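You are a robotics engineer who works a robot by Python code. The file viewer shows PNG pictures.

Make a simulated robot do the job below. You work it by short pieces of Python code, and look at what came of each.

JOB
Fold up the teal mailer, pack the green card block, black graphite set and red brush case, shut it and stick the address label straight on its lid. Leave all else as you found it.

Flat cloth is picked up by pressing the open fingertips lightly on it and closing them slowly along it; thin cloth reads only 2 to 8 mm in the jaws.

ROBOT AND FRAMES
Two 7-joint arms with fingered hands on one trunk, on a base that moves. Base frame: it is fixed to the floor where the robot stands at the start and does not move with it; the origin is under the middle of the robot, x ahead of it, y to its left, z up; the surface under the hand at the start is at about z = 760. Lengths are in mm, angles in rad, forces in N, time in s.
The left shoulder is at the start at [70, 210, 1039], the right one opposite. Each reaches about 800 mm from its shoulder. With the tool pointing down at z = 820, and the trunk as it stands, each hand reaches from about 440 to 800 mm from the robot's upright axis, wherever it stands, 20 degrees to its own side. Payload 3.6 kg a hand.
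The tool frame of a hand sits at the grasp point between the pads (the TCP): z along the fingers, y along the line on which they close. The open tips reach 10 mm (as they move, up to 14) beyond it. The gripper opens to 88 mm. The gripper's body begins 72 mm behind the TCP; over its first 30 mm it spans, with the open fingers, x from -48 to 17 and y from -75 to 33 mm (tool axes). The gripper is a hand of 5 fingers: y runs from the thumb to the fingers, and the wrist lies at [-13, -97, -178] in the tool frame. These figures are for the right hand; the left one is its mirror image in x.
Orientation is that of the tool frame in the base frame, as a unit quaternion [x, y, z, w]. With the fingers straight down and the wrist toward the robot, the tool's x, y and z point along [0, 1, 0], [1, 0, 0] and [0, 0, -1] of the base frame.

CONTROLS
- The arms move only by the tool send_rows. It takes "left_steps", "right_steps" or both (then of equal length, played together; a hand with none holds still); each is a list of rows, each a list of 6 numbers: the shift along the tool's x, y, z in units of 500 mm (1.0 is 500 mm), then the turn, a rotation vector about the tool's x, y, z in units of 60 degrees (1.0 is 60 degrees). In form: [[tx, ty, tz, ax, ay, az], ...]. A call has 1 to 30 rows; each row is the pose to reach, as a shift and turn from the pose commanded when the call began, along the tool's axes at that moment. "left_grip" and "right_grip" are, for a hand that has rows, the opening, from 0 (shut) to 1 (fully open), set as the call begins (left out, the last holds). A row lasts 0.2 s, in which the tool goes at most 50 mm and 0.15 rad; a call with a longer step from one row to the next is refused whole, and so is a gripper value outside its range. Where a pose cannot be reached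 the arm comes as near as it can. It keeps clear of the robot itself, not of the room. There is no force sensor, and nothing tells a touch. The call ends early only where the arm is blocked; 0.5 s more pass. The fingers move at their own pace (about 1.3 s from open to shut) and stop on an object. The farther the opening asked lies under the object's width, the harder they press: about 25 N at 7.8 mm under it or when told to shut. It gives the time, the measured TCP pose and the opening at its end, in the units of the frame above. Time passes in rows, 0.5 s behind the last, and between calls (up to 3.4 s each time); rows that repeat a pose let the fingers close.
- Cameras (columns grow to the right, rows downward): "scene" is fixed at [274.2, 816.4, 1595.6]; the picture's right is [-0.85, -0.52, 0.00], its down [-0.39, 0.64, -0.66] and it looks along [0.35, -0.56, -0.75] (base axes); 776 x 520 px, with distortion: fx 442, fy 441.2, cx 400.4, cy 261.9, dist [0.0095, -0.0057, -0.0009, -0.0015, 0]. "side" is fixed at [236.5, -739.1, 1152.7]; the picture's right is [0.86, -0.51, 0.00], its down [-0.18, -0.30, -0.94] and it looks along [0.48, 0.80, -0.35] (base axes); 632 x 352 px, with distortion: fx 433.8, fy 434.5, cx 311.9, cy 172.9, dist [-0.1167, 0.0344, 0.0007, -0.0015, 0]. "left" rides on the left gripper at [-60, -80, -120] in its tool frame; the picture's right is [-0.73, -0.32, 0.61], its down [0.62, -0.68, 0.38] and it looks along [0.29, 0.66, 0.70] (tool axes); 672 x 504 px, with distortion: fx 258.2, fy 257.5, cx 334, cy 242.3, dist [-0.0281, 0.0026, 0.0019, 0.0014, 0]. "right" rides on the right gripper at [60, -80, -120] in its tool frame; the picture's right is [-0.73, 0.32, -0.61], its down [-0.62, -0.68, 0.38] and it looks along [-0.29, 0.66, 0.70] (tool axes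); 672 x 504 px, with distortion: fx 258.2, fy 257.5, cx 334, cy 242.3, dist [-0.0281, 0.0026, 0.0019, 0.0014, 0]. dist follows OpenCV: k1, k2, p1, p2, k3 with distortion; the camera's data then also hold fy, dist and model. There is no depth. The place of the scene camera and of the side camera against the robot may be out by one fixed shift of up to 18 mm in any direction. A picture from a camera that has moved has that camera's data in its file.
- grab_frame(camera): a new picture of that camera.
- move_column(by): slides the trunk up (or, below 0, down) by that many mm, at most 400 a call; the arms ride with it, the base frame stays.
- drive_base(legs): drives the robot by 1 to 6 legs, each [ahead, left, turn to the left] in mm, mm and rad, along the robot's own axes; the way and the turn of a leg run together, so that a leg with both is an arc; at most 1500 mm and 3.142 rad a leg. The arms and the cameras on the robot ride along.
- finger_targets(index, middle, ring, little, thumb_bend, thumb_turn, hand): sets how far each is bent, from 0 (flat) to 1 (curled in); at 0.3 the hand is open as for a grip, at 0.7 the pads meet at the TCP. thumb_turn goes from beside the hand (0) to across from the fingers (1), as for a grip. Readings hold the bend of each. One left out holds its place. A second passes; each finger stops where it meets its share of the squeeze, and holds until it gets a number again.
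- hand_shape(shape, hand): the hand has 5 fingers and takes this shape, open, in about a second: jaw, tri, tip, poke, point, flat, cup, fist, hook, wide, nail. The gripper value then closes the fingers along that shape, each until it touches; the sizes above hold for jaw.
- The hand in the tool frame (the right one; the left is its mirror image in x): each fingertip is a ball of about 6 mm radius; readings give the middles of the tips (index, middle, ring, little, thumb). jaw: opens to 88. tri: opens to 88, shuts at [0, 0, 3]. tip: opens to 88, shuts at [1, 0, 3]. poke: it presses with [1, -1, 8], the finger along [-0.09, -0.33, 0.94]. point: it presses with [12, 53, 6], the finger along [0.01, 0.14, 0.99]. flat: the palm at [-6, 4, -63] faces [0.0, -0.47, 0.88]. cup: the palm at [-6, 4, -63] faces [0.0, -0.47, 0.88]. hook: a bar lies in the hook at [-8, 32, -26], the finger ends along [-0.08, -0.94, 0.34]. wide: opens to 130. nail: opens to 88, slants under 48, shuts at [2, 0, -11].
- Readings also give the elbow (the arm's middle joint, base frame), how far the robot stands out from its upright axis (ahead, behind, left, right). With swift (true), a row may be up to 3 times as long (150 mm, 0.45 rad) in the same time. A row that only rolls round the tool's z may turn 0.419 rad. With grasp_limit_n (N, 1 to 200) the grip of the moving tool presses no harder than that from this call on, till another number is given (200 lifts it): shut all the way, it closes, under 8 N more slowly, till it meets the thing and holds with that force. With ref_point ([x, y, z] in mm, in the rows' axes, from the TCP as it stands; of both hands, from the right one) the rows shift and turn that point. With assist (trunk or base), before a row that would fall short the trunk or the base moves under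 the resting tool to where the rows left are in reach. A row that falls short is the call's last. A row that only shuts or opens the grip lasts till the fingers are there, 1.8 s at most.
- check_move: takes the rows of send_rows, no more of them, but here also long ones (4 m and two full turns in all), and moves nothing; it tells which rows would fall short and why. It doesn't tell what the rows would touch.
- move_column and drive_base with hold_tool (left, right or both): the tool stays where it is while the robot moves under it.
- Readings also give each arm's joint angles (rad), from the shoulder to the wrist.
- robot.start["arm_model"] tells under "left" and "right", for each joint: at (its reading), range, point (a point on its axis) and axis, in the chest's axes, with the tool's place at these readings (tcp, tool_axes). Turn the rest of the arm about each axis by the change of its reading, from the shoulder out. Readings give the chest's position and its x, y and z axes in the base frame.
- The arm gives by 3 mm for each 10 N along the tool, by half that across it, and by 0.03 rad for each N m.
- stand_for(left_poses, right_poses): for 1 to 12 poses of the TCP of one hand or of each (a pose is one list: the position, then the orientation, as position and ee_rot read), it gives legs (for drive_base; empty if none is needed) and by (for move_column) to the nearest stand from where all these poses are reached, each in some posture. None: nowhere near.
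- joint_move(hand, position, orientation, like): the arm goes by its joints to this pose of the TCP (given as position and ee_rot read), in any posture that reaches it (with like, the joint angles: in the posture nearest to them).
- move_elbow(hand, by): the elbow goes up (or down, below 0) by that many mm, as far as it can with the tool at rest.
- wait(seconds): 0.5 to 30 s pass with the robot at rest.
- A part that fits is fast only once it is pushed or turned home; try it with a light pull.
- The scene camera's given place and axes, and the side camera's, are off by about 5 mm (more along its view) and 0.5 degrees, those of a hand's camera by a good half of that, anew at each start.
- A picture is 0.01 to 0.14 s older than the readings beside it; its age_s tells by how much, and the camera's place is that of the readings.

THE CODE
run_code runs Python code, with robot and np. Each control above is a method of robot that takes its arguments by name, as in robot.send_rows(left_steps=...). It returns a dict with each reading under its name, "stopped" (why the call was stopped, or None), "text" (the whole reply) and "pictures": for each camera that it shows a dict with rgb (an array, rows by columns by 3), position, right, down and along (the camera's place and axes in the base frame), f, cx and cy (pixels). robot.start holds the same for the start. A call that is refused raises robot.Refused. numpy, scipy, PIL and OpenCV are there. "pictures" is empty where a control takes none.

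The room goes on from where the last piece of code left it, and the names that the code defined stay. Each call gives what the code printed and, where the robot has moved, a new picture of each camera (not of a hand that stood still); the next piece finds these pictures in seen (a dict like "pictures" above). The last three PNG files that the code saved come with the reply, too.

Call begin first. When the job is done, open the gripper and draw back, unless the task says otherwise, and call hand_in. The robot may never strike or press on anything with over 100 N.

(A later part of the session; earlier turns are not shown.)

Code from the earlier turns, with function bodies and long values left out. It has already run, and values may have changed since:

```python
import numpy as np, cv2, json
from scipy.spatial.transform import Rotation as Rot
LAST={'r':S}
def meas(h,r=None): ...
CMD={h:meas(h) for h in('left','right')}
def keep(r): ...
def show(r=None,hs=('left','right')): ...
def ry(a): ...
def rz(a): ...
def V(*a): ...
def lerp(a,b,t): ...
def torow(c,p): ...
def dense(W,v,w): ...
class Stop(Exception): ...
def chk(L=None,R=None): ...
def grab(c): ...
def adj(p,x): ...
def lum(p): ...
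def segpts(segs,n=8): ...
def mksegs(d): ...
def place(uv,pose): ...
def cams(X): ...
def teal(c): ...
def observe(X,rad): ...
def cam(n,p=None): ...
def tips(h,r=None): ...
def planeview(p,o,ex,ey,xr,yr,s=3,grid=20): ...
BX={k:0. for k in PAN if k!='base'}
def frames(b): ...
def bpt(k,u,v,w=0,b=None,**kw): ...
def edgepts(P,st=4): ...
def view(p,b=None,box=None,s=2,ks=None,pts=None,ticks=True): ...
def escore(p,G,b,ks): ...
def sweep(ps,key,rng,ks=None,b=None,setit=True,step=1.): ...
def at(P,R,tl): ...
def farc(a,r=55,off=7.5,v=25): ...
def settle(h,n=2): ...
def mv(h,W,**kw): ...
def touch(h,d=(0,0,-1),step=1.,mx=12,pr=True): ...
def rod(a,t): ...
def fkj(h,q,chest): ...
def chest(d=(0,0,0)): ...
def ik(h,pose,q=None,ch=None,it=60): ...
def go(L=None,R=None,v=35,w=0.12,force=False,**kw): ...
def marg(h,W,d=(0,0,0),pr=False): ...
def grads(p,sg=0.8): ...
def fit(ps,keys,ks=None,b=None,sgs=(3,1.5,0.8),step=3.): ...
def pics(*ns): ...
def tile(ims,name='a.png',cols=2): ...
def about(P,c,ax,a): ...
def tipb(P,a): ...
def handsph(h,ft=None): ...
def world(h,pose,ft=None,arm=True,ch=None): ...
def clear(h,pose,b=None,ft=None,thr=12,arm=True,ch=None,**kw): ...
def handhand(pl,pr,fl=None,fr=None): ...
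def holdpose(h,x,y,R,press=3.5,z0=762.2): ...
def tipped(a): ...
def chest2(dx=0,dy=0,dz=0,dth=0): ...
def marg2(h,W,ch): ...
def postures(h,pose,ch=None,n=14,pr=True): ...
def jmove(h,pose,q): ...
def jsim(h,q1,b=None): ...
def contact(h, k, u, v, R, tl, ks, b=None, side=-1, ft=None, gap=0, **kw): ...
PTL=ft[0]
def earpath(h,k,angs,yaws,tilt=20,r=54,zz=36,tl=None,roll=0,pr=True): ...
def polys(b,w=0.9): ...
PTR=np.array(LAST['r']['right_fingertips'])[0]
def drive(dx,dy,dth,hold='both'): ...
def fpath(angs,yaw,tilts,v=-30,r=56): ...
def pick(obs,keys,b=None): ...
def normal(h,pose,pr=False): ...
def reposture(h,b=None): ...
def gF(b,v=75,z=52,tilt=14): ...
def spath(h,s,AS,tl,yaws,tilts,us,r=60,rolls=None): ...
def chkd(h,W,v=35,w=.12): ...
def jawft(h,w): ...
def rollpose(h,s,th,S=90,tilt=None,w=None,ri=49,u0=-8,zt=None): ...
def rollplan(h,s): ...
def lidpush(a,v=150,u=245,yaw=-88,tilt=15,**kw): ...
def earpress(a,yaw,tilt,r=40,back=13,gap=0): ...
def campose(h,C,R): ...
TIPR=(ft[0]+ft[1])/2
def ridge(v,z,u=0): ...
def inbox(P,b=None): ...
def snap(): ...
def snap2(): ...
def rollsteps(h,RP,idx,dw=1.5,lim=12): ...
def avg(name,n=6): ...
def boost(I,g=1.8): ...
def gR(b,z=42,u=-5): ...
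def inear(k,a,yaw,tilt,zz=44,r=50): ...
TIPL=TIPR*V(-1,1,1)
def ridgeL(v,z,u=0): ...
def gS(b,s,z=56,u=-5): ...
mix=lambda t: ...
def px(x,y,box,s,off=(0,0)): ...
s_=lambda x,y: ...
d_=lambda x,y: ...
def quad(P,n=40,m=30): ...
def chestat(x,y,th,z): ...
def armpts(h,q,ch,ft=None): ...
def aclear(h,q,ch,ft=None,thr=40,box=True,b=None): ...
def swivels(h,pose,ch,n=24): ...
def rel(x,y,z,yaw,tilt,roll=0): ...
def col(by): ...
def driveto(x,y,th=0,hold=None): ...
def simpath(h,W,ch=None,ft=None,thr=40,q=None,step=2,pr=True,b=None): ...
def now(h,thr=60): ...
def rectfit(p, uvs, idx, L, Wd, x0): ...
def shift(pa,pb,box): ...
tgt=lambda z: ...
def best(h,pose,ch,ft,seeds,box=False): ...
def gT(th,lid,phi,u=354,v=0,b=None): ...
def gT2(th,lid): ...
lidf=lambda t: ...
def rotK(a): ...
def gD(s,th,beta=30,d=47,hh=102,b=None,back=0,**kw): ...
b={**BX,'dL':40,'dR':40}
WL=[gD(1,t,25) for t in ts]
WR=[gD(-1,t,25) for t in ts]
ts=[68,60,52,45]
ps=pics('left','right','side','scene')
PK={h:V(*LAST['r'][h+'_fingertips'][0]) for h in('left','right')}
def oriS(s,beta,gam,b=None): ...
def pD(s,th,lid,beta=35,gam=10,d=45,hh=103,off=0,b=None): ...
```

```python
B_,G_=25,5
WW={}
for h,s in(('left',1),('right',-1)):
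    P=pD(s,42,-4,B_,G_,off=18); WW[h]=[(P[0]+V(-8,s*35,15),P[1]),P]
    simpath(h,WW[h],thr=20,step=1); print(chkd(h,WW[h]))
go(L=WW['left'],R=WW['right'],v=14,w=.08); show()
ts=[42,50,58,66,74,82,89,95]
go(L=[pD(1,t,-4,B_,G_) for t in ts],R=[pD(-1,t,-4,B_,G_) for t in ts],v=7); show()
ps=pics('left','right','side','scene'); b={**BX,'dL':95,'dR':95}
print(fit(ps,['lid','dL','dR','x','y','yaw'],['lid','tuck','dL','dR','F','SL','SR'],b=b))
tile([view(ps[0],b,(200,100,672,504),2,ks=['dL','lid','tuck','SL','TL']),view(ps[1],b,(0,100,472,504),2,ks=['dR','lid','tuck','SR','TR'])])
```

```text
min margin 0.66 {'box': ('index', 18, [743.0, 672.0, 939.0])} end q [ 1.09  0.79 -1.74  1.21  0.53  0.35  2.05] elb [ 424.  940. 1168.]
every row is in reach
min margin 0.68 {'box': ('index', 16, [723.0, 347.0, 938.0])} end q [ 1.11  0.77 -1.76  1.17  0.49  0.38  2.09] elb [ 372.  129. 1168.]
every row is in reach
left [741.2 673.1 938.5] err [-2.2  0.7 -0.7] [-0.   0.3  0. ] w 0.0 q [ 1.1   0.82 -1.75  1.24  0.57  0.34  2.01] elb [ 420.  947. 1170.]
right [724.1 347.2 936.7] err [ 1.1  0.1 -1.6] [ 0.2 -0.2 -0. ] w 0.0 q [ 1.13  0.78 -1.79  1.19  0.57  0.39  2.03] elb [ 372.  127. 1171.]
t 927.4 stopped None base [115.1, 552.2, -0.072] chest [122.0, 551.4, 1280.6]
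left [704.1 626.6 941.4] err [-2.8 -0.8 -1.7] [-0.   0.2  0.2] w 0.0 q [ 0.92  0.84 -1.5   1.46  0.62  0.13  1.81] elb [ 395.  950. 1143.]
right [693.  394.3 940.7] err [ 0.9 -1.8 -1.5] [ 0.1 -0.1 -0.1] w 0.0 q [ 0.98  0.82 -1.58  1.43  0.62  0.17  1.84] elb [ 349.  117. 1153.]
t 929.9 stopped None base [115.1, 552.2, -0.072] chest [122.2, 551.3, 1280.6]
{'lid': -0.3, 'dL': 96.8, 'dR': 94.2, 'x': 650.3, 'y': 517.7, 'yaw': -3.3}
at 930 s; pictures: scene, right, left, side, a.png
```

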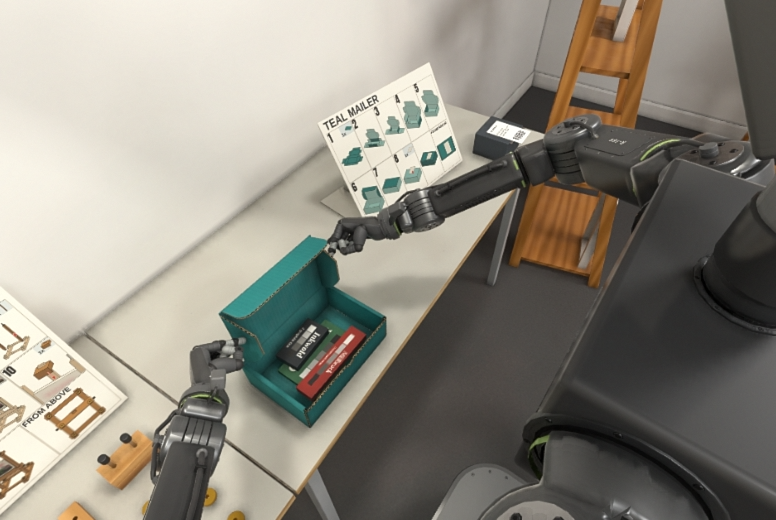

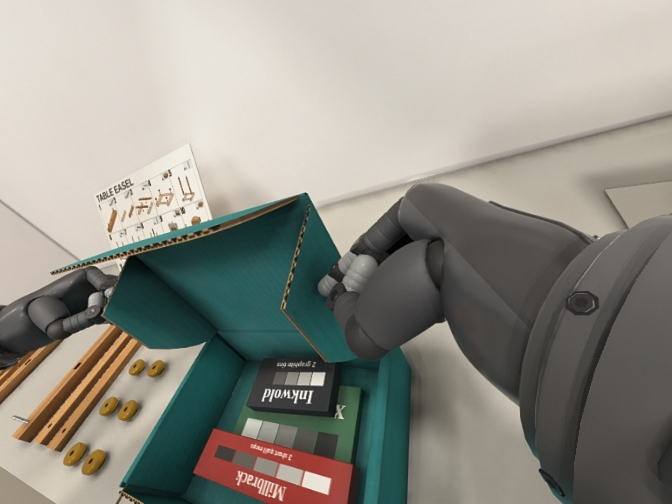

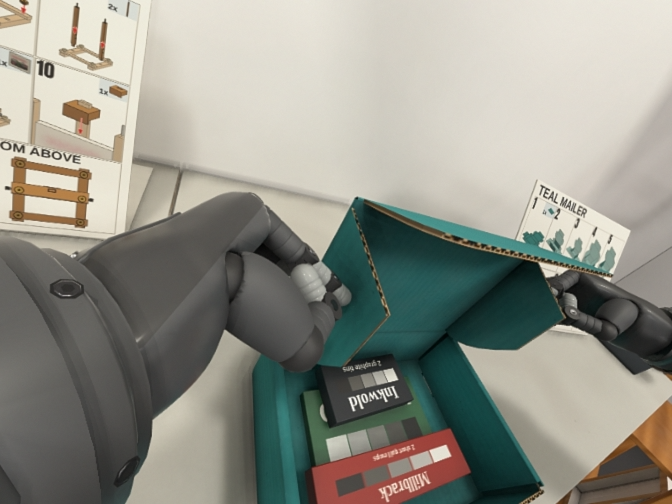

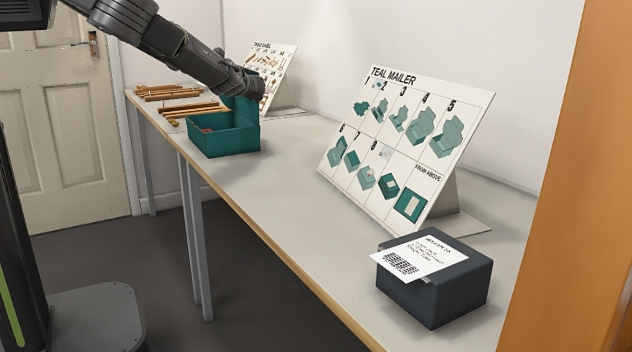

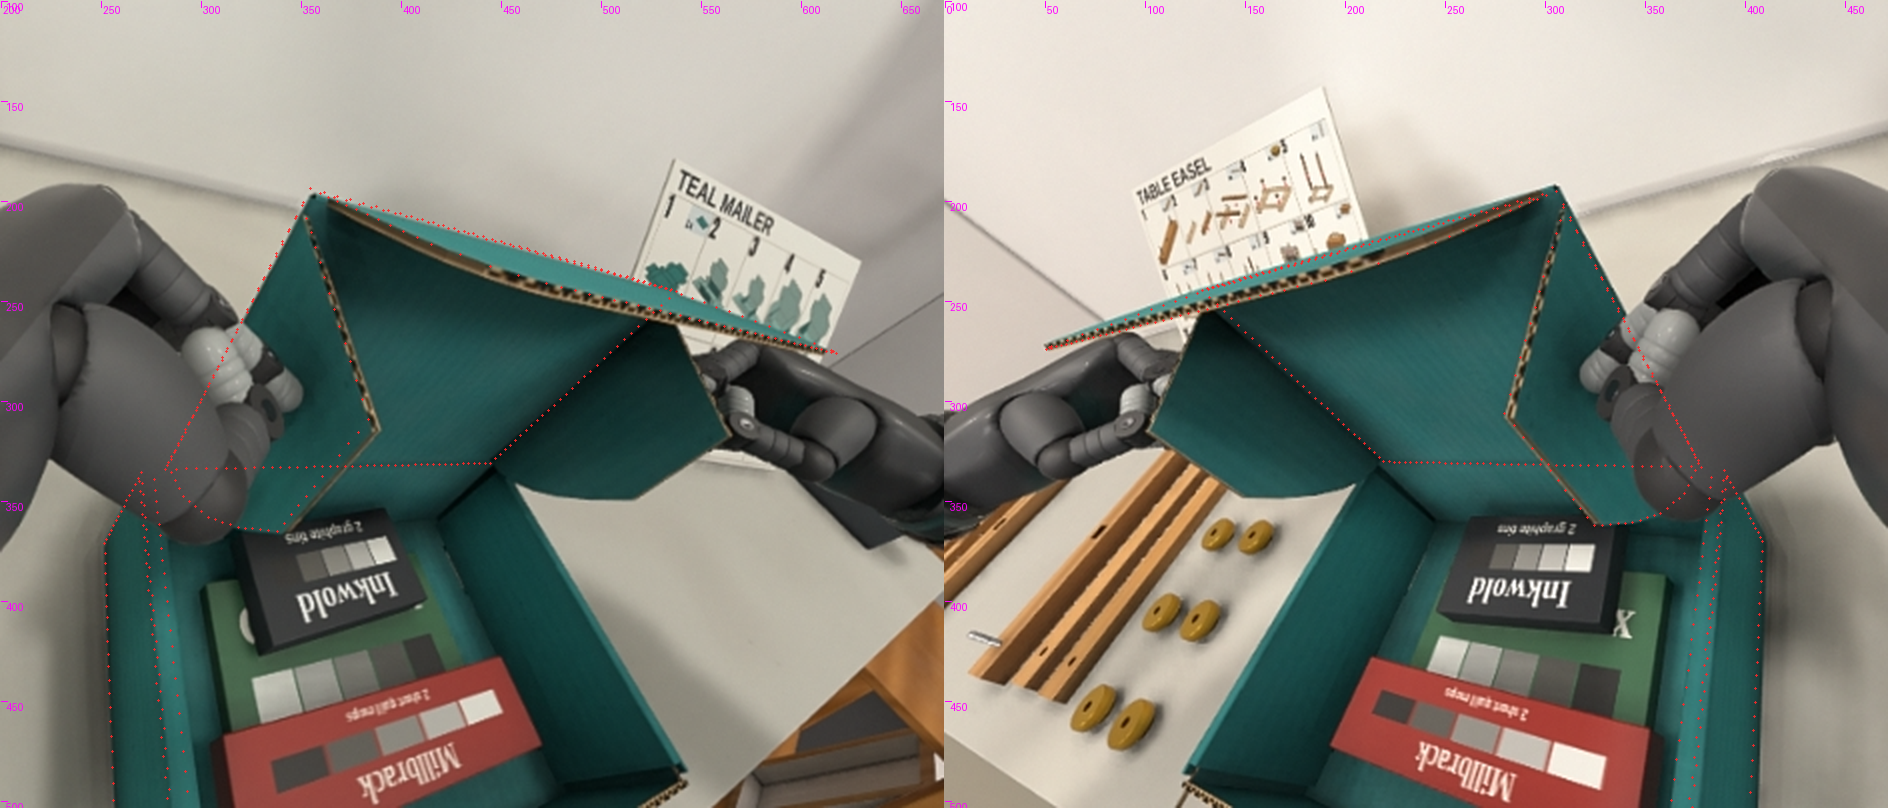

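```python
BX.update(b)
def lidrot(base,a,b=None):
    b=b or BX; H=bpt('B',152.5,0,0,b=b); ax=rz(b['yaw']).apply([0,-1,0]); Q=Rot.from_rotvec(ax*np.radians(a)); out={}
    for h,(P,R) in base.items():
        t=P+R.apply(PK[h]); out[h]=at(H+Q.apply(t-H),R,PK[h])
    return out
base=dict(CMD)
for h,k in(('left','dL'),('right','dR')):
    Rk,tk=frames(BX)[k]; P,R=meas(h)[:2]; print(h,(Rk.T@(P+R.apply(PK[h])-tk)).round(1))
A=[lidrot(base,a) for a in range(4,33,4)]
go(L=[x['left'] for x in A],R=[x['right'] for x in A],v=6); show()
ps=pics('left','right','side','scene'); b={**BX,'lid':31}
print(fit(ps,['lid','dL','dR','x','y','yaw'],['lid','tuck','dL','dR','F','SL','SR'],b=b))
tile([view(ps[0],b,(200,100,672,504),2,ks=['dL','lid','tuck','SL','TL']),view(ps[1],b,(0,100,472,504),2,ks=['dR','lid','tuck','SR','TR'])])
```

```text
left [256.6 147.5  -4.1]
right [ 256.9 -143.9  -10.1]
left [654.5 628.5 910.2] err [-0.1 -1.8 -0.4] [-0.2  0.2  0.1] w 0.0 q [ 0.64  0.87 -1.28  1.57  0.6   0.1   1.66] elb [ 356.  963. 1110.]
right [642.2 399.4 908.7] err [ 2.3  0.3 -0.7] [ 0.2 -0.  -0.1] w 0.0 q [ 0.71  0.87 -1.37  1.53  0.62  0.14  1.67] elb [ 308.  109. 1119.]
t 933.5 stopped None base [115.1, 552.2, -0.072] chest [121.3, 550.7, 1280.2]
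{'lid': 44.8, 'dL': 104.2, 'dR': 82.3, 'x': 647.8, 'y': 518.8, 'yaw': -3.0}
at 934 s; pictures: scene, right, left, side, a.png
```

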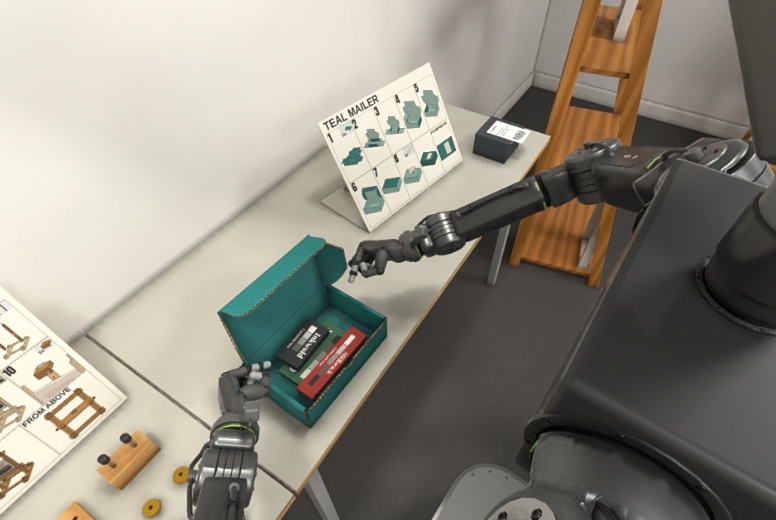

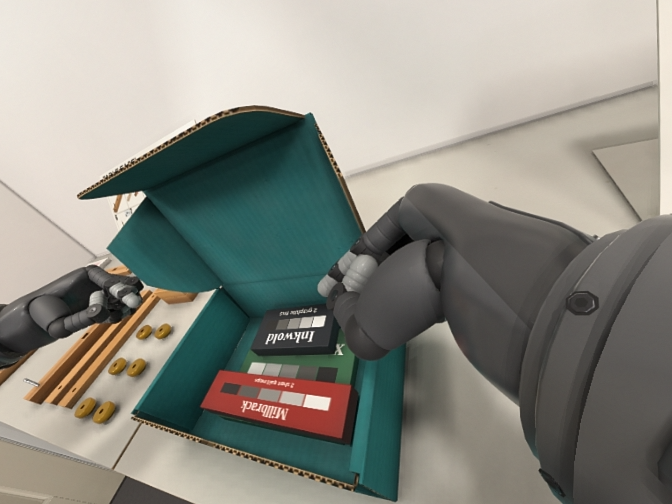

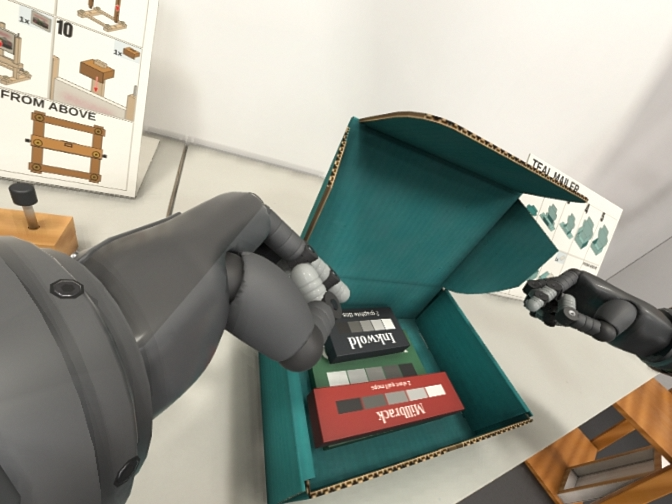

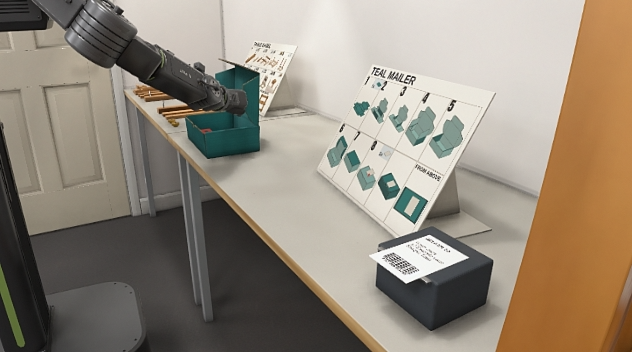

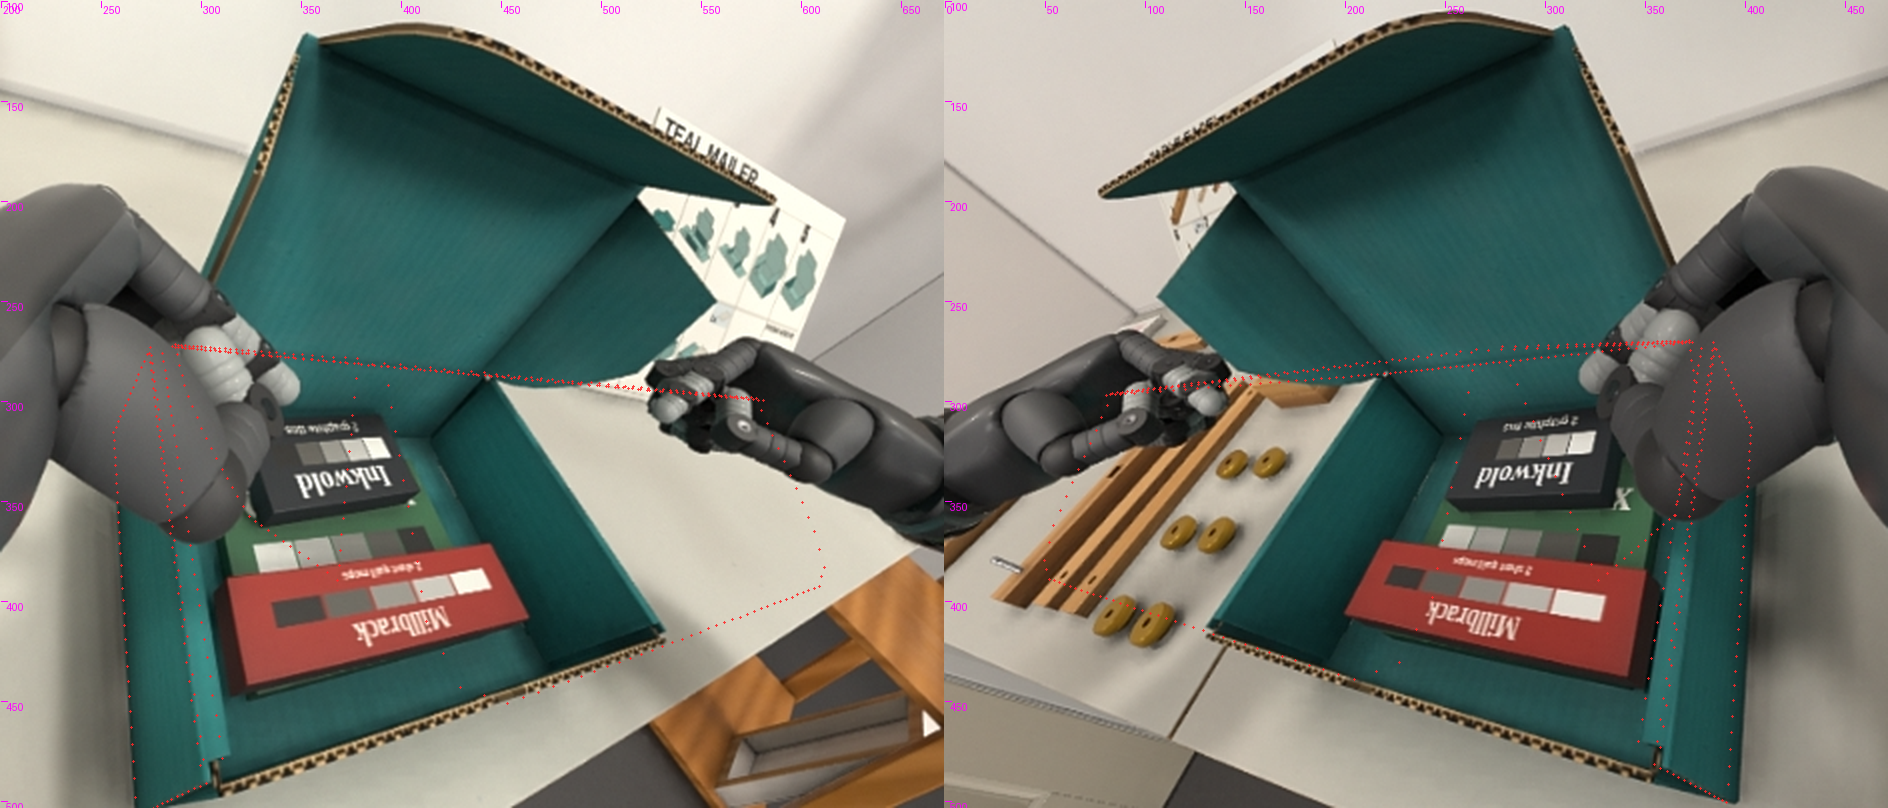

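```python
go(L=[(CMD['left'][0]+V(0,70,25),CMD['left'][1])],R=[(CMD['right'][0]+V(-8,-70,25),CMD['right'][1])],v=15)
ps=pics('left','right','side','scene'); b={**BX,'lid':0,'dL':62,'dR':60}
print(fit(ps,['lid','dL','dR','tuck','x','y','yaw'],['lid','tuck','dL','dR','F','SL','SR'],b=b))
tile([view(ps[0],b,(200,100,672,504),2,ks=['dL','dR','lid','tuck','SL','TL']),view(ps[1],b,(0,100,472,504),2,ks=['dL','dR','lid','tuck','SR','TR'])])
```

```text
{'lid': -3.4, 'dL': 67.4, 'dR': 64.1, 'tuck': 72.1, 'x': 648.0, 'y': 517.4, 'yaw': -3.0}
at 935 s; pictures: scene, right, left, side, a.png
```

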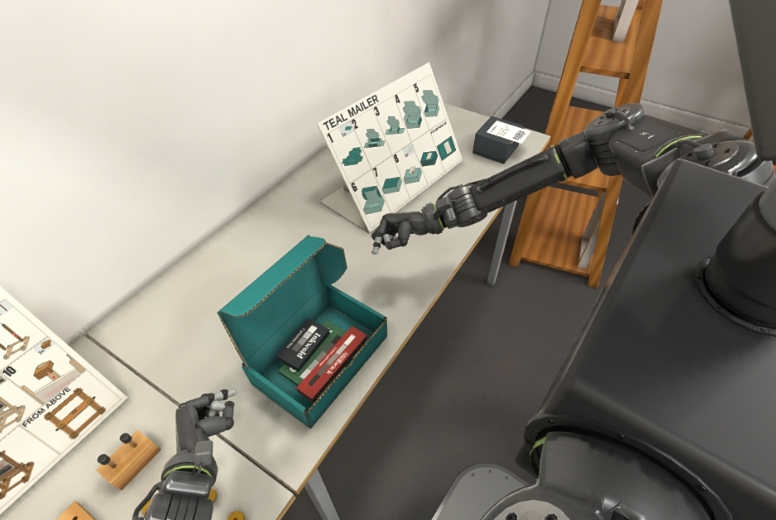

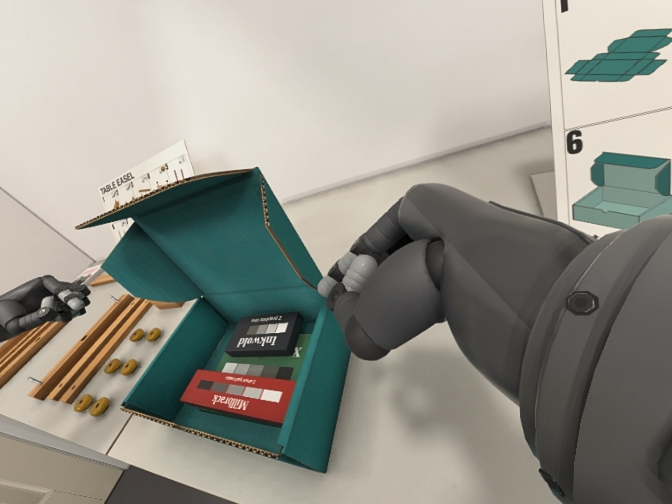

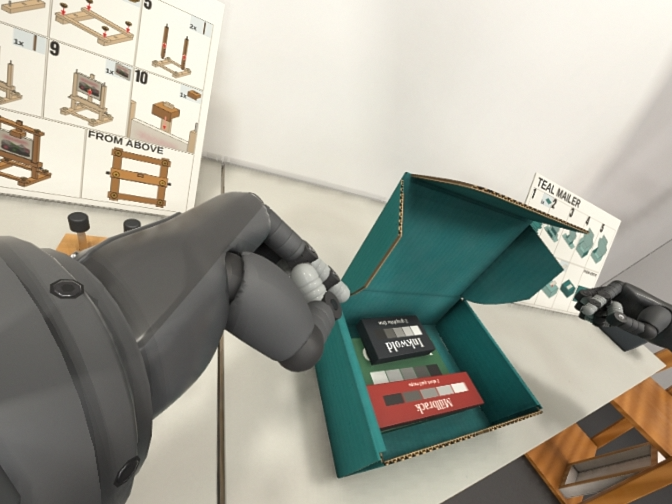

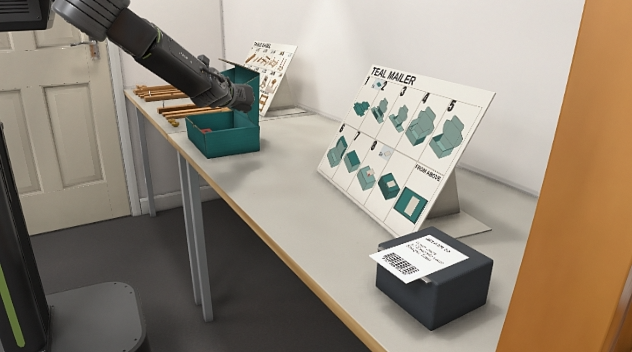

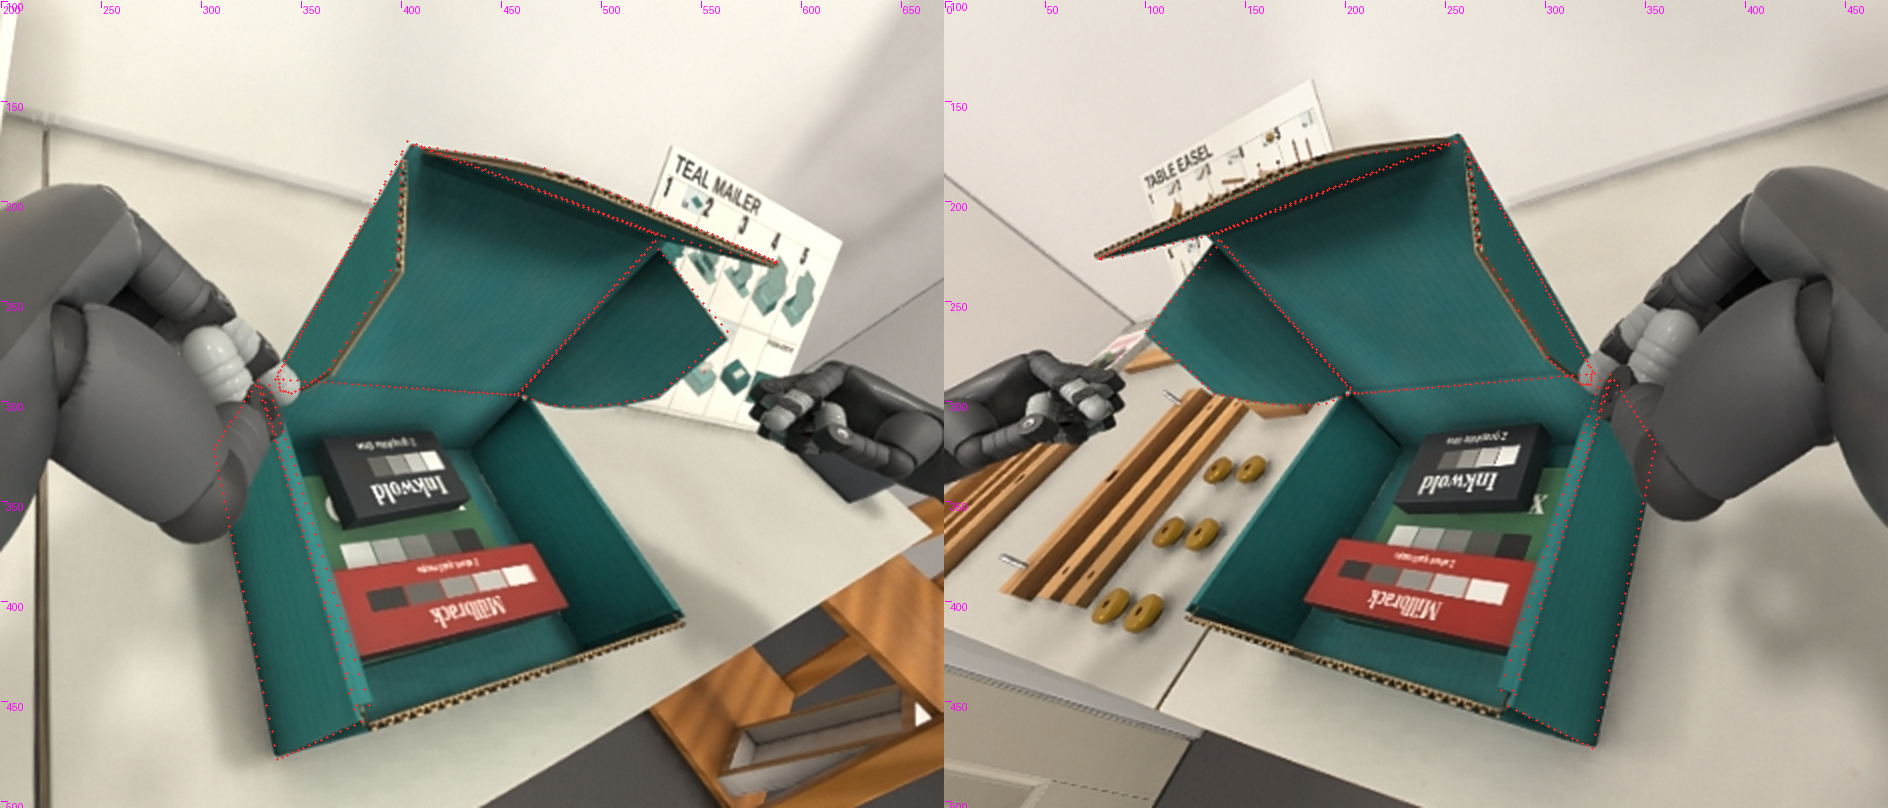

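```python
BX.update(b)
WC=47
def corner(s,lam,psi,out=0,backw=0,th=94,b=None,ht=116,hi=137,d=38,ft=None):
    h='left' if s>0 else 'right'; k='dL' if s>0 else 'dR'; bb={**(b or BX),'lid':lam,k:th}
    ft=np.array(ft if ft is not None else jawft(h,WC)); I,T=ft[0],ft[4]; L=np.linalg.norm(I-T)
    Rl,tl=frames(bb)['lid']; Tw=Rl.T@(bpt(k,152.5+ht,s*(109.5+d),-7.1,b=bb)-tl)
    du=152.5+hi-Tw[0]; dw=-7.1-Tw[2]; dv=-s*np.sqrt(L*L-du*du-dw*dw)
    e=V(du,dv,dw)/L; z0=V(-1,0,0); z0=z0-e*(z0@e); z0/=np.linalg.norm(z0)
    z0=Rot.from_rotvec(e*np.radians(s*psi)).apply(z0)
    et=(I-T)/L; zt=V(0,0,1)-et*et[2]; zt/=np.linalg.norm(zt)
    M=np.stack([e,z0,np.cross(e,z0)],1)@np.stack([et,zt,np.cross(et,zt)],1).T
    R=Rot.from_matrix(Rl@M); return at(Rl@(Tw+V(0,s*out,-backw))+tl,R,T)
for psi in (-40,-25,-10,0,15,30):
  for h,s in (('left',1),):
    q=np.array(LAST['r'][h+'_joint angles']); r=[]
    for lam in(-4,15,35,55):
        P=corner(s,lam,psi); m,q,ps_=ik(h,P,q,it=70); r.append(round(float(m),2))
    P=corner(s,-4,psi)
    print(psi,r,P[1].apply([0,0,1]).round(2),clear(h,P,ft=jawft(h,WC),thr=12,arm=False,lid=-4,dL=94,dR=94),clear(h,corner(s,55,psi),ft=jawft(h,WC),thr=25,arm=False,lid=55,dL=94,dR=94).keys(), handhand(corner(1,-4,psi),corner(-1,-4,psi),jawft('left',WC),jawft('right',WC)))
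```

```text
-40 [0.73, 1.01, 0.99, 0.74] [-0.23 -0.69 -0.69] {'index:lid': 0, 'thumb:dL': 0, 'index:tuck': 4, 'middle:lid': 8} dict_keys(['index:lid', 'thumb:dL', 'index:tuck', 'middle:lid', 'index:dL', 'ring:lid', 'middle:dL', 'middle:tuck', 'ring:dL']) (154, 'index', 'index')
-25 [0.56, 0.91, 0.84, 0.81] [-0.08 -0.54 -0.84] {'index:lid': 0, 'thumb:dL': 0, 'index:tuck': 2, 'middle:lid': 8} dict_keys(['index:lid', 'thumb:dL', 'index:tuck', 'middle:lid', 'middle:tuck', 'middle:dL', 'ring:lid', 'index:dL', 'ring:dL']) (154, 'index', 'index')
-10 [0.41, 0.75, 0.73, 0.59] [ 0.09 -0.36 -0.93] {'index:lid': -1, 'index:tuck': 0, 'thumb:dL': 0, 'middle:lid': 8, 'middle:tuck': 9, 'thumb:tuck': 11} dict_keys(['index:lid', 'index:tuck', 'thumb:dL', 'middle:lid', 'middle:tuck', 'thumb:tuck', 'middle:dL', 'ring:lid', 'ring:dL']) (154, 'index', 'index')
0 [0.69, 0.68, 0.7, 0.58] [ 0.19 -0.22 -0.96] {'index:lid': -2, 'index:tuck': -1, 'thumb:dL': 0, 'thumb:tuck': 4, 'middle:lid': 7, 'middle:tuck': 7} dict_keys(['index:lid', 'index:tuck', 'thumb:dL', 'thumb:tuck', 'middle:lid', 'middle:tuck', 'ring:lid', 'ring:tuck', 'ring:dL']) (154, 'index', 'index')
15 [0.68, 0.56, 0.64, 0.48] [ 0.34 -0.01 -0.94] {'index:lid': -4, 'thumb:tuck': -4, 'index:tuck': -4, 'thumb:dL': -2, 'middle:lid': 4, 'middle:tuck': 4, 'ring:lid': 9, 'ring:tuck': 9, 'palm:tuck': 9} dict_keys(['index:lid', 'thumb:tuck', 'index:tuck', 'thumb:dL', 'middle:lid', 'middle:tuck', 'ring:lid', 'ring:tuck', 'palm:tuck']) (119, 'cam', 'cam')
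30 [0.39, 0.45, 0.65, 0.31] [ 0.47  0.21 -0.86] {'index:lid': -6, 'index:tuck': -6, 'thumb:dL': -6, 'thumb:tuck': -4, 'palm:tuck': 0, 'middle:lid': 1, 'middle:tuck': 1, 'ring:lid': 5, 'ring:tuck': 5} dict_keys(['index:lid', 'index:tuck', 'thumb:dL', 'thumb:tuck', 'palm:tuck', 'middle:lid', 'middle:tuck', 'ring:lid', 'ring:tuck']) (68, 'cam', 'cam')
at 935 s; pictures: none, as the robot has not moved
```

```python
PSI=-35
go(L=[(CMD['left'][0]+V(10,25,40),CMD['left'][1])],R=[(CMD['right'][0]+V(10,-25,40),CMD['right'][1])],v=15)
keep(robot.hand_shape(shape='jaw',hand='left')); keep(robot.hand_shape(shape='jaw',hand='right'))
go(L=[CMD['left']]*5,R=[CMD['right']]*5,lg=.54,rg=.54)
FT={h:np.array(LAST['r'][h+'_fingertips']) for h in('left','right')}; print(FT)
WW={}
for h,s in(('left',1),('right',-1)):
    WW[h]=[corner(s,BX['lid'],PSI,out=105,backw=0,ft=FT[h]),corner(s,BX['lid'],PSI,out=45,backw=5,ft=FT[h])]
    simpath(h,WW[h],thr=25,step=1); print(chkd(h,WW[h]))
```

```text
{'left': array([[ -4.8,  29.8,   2.2],
       [  9.5,  29.7,   3.1],
       [ 22.4,  29.3,  -0.1],
       [ 36.3,  31.6,  -9.7],
       [  0.1, -30. ,   1.8]]), 'right': array([[  4.9,  29.6,   4.1],
       [ -9.6,  30.4,   2.5],
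       [-22.7,  30. ,   0.1],
       [-35.8,  30.4,  -9.4],
       [ -0.1, -29.2,   3.5]])}
min margin 0.58 {'box': ('index', 13, [741.0, 658.0, 963.0])} end q [ 1.25  0.68 -1.75  1.01 -0.24  0.69  2.21] elb [ 456.  909. 1194.]
every row is in reach
min margin 0.57 {'box': ('index', 15, [726.0, 366.0, 964.0])} end q [ 1.25  0.65 -1.74  0.97 -0.24  0.7   2.2 ] elb [ 408.  157. 1193.]
every row is in reach
at 941 s; pictures: scene, right, left, side
```

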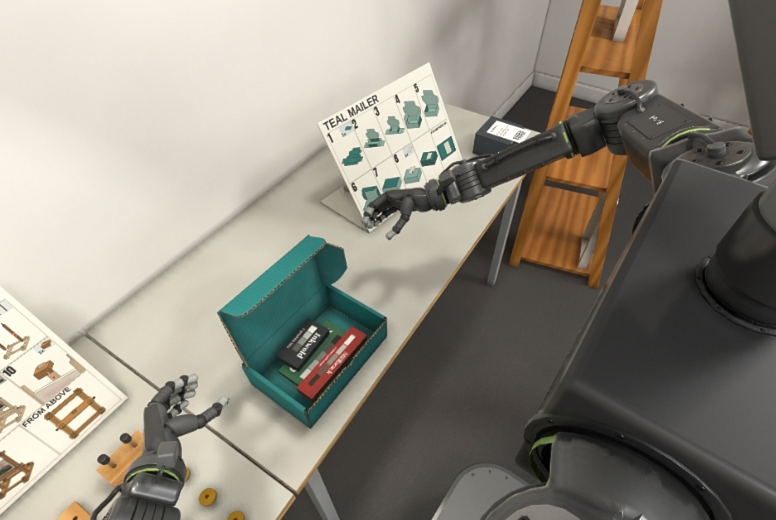

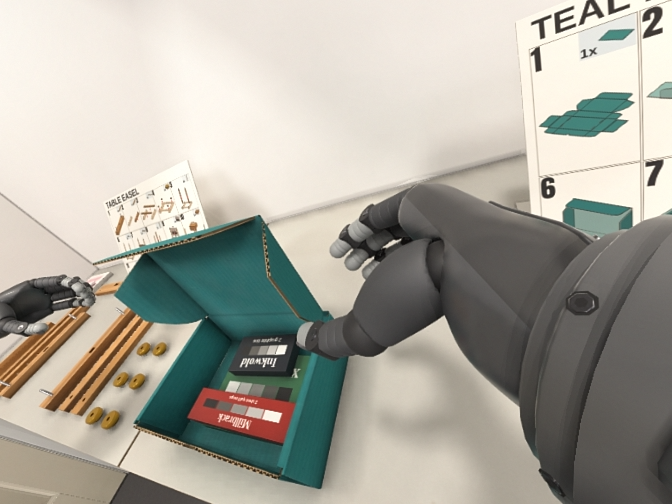

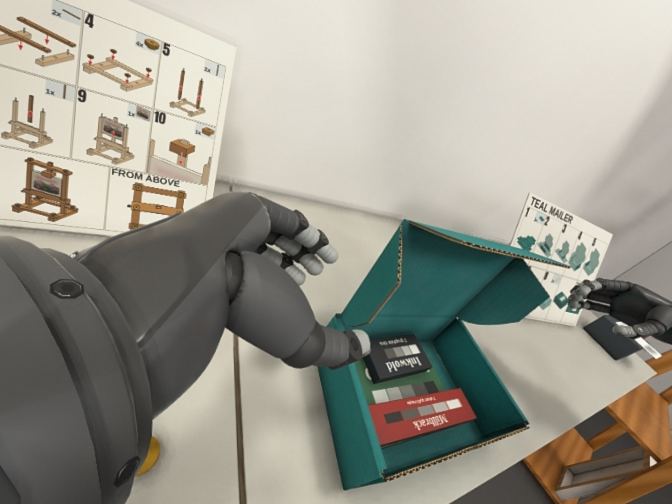

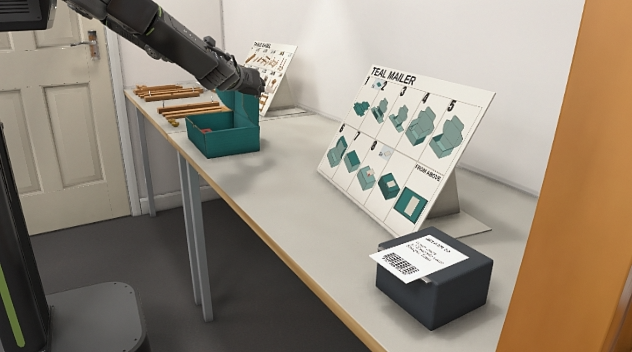

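```python
WC=47.5
def both(f): return dict(L=[x for x in f(1)],R=[x for x in f(-1)])
go(**both(lambda s:[corner(s,BX['lid'],PSI,out=105),corner(s,BX['lid'],PSI,out=45,backw=5)]),v=14,w=.08); show()
go(**both(lambda s:[corner(s,BX['lid'],PSI,out=15,backw=4,th=92),corner(s,BX['lid'],PSI,out=0,backw=1,th=92)]),v=6); show()
ps=pics('left','right','side','scene'); b={**BX,'dL':92,'dR':92}
print(fit(ps,['lid','dL','dR','x','y','yaw'],['lid','tuck','dL','dR','F','SL','SR'],b=b))
tile([view(ps[0],b,(200,100,672,504),2,ks=['dL','dR','lid','tuck','SL','TL']),view(ps[1],b,(0,100,472,504),2,ks=['dL','dR','lid','tuck','SR','TR'])])
```

```text
left [741.5 658.3 960.9] err [ 0.3 -0.6 -1.8] [0.  0.1 0.3] w 47.9 q [ 1.34  0.7  -1.95  1.07  0.02  0.62  2.06] elb [ 462.  914. 1209.]
right [725.9 367.  961.6] err [-0.2 -0.1 -1.1] [-0.1  0.1 -0.2] w 48.2 q [ 1.35  0.64 -1.97  1.    0.04  0.68  2.05] elb [ 412.  155. 1215.]
t 944.0 stopped None base [115.1, 552.2, -0.072] chest [123.3, 550.1, 1281.1]
left [732.7 613.9 961.4] err [-2.4 -1.4 -1.7] [0.1 0.3 0.1] w 48.2 q [ 1.35  0.65 -1.95  1.14  0.02  0.52  2.08] elb [ 465.  900. 1212.]
right [724.5 409.7 963.2] err [-0.  -1.4  0.1] [-0.1  0.2  0.1] w 49.6 q [ 1.36  0.59 -1.97  1.07  0.04  0.57  2.07] elb [ 424.  168. 1216.]
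t 946.2 stopped None base [115.1, 552.2, -0.072] chest [123.2, 550.0, 1281.1]
{'lid': -2.8, 'dL': 91.9, 'dR': 93.3, 'x': 648.4, 'y': 518.4, 'yaw': -3.4}
at 946 s; pictures: scene, right, left, side, a.png
```

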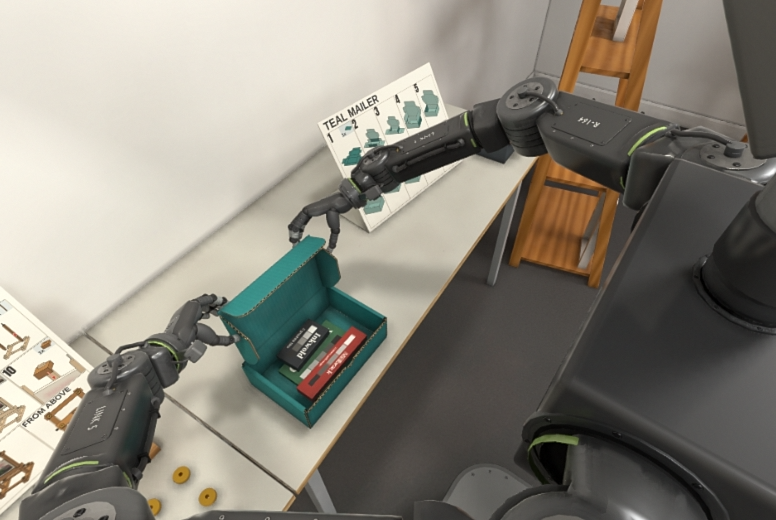

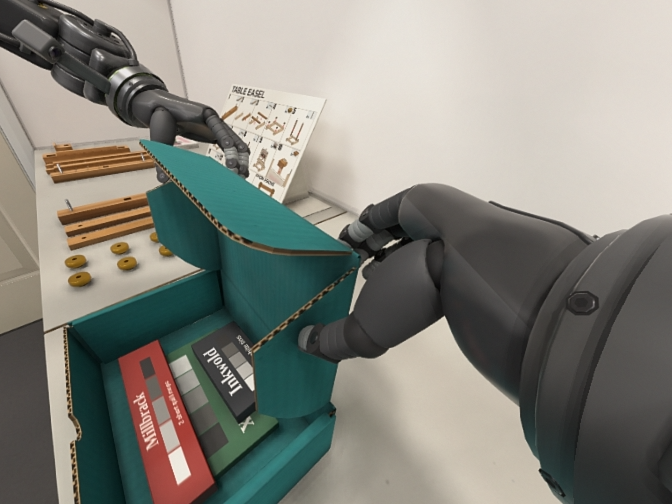

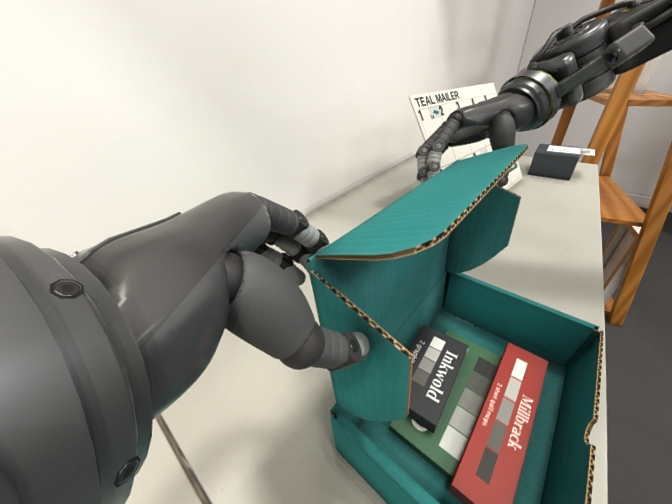

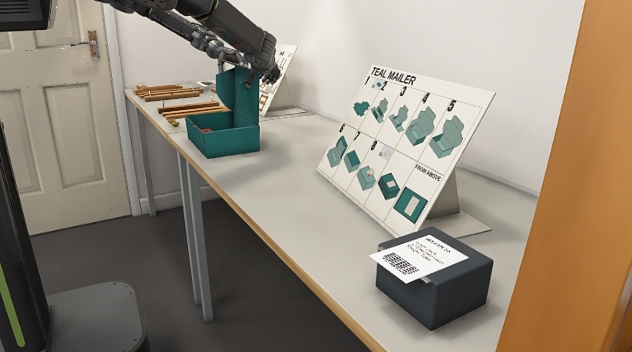

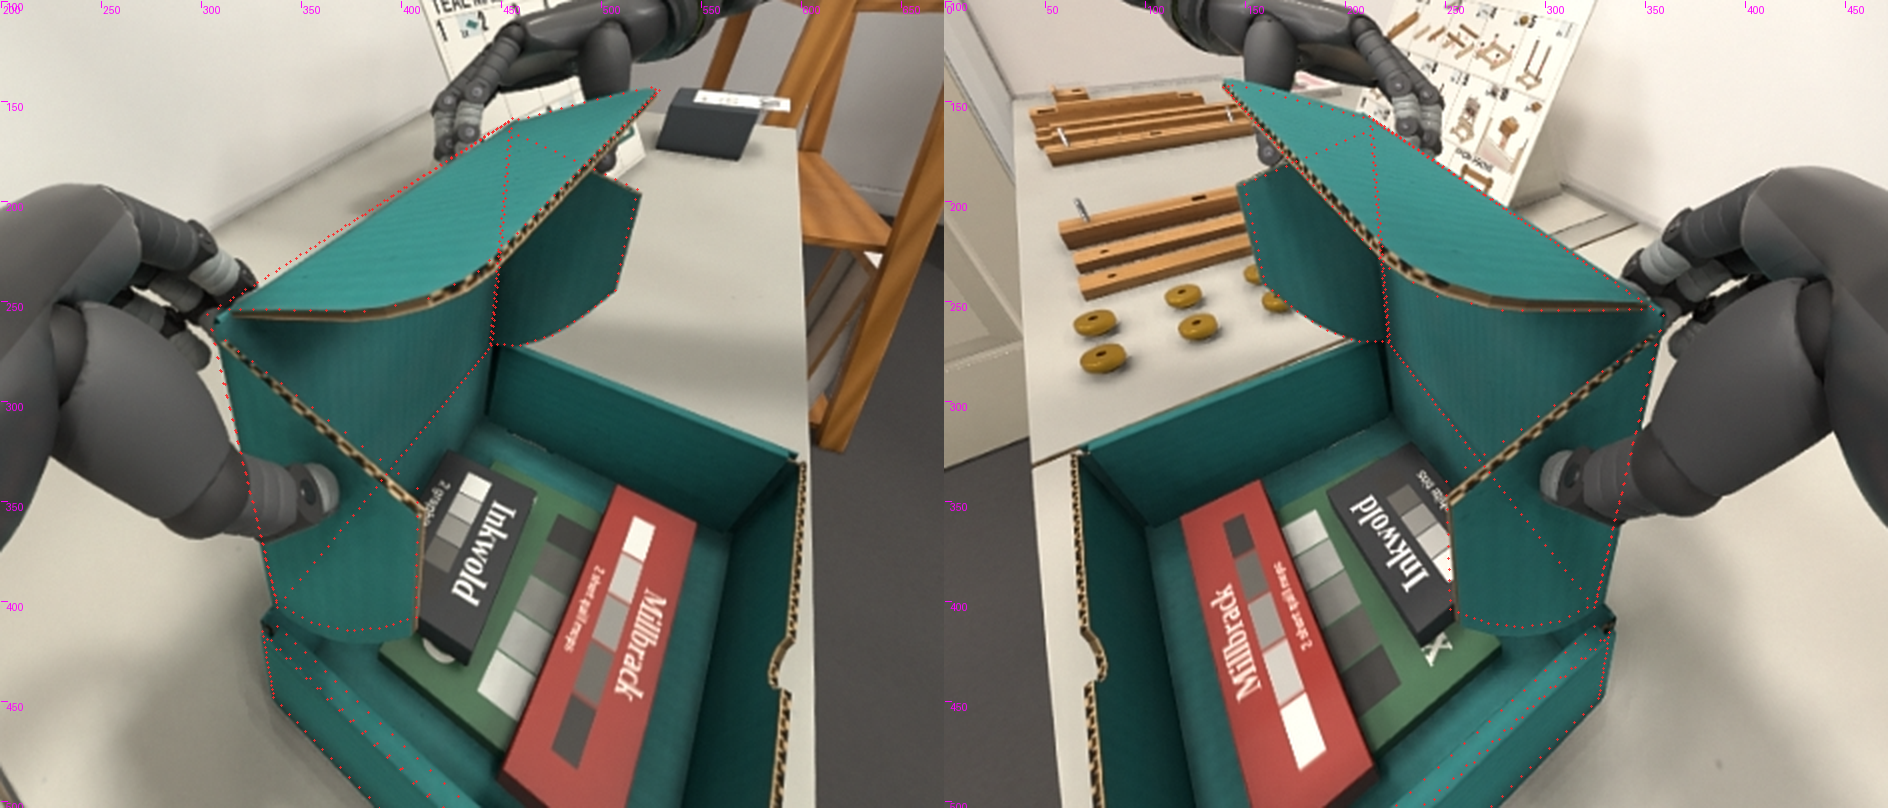

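```python
BX.update(b)
def look(keys,b,ks=('lid','tuck','dL','dR','F','SL','SR'),boxL=(200,100,672,504),boxR=(0,100,472,504)):
    global ps
    ps=pics('left','right','side','scene')
    print(fit(ps,keys,list(ks),b=b))
    tile([view(ps[0],b,boxL,2,ks=['dL','dR','lid','tuck','TL','F']),view(ps[1],b,boxR,2,ks=['dL','dR','lid','tuck','TR','F'])])
go(**both(lambda s:[corner(s,l,PSI,th=93) for l in (0,4,8,12,16,20,23)]),v=6,w=.05); show()
b={**BX,'lid':23}; look(['lid','dL','dR','x','y','yaw'],b)
```

```text
left [677.7 619.2 948.7] err [-0.9  0.8 -0.8] [-0.3  0.2 -0. ] w 42.0 q [ 0.84  0.86 -1.37  1.52  0.01  0.29  1.36] elb [ 386.  958. 1135.]
right [667.1 416.7 948.8] err [ 0.5  1.3 -0.7] [ 0.   0.  -0.1] w 42.6 q [ 0.88  0.83 -1.41  1.49  0.03  0.3   1.36] elb [ 336.  117. 1141.]
t 949.6 stopped None base [115.1, 552.2, -0.072] chest [121.1, 551.0, 1280.0]
{'lid': 19.4, 'dL': 94.1, 'dR': 97.6, 'x': 643.1, 'y': 519.6, 'yaw': -2.0}
at 950 s; pictures: scene, right, left, side, a.png
```

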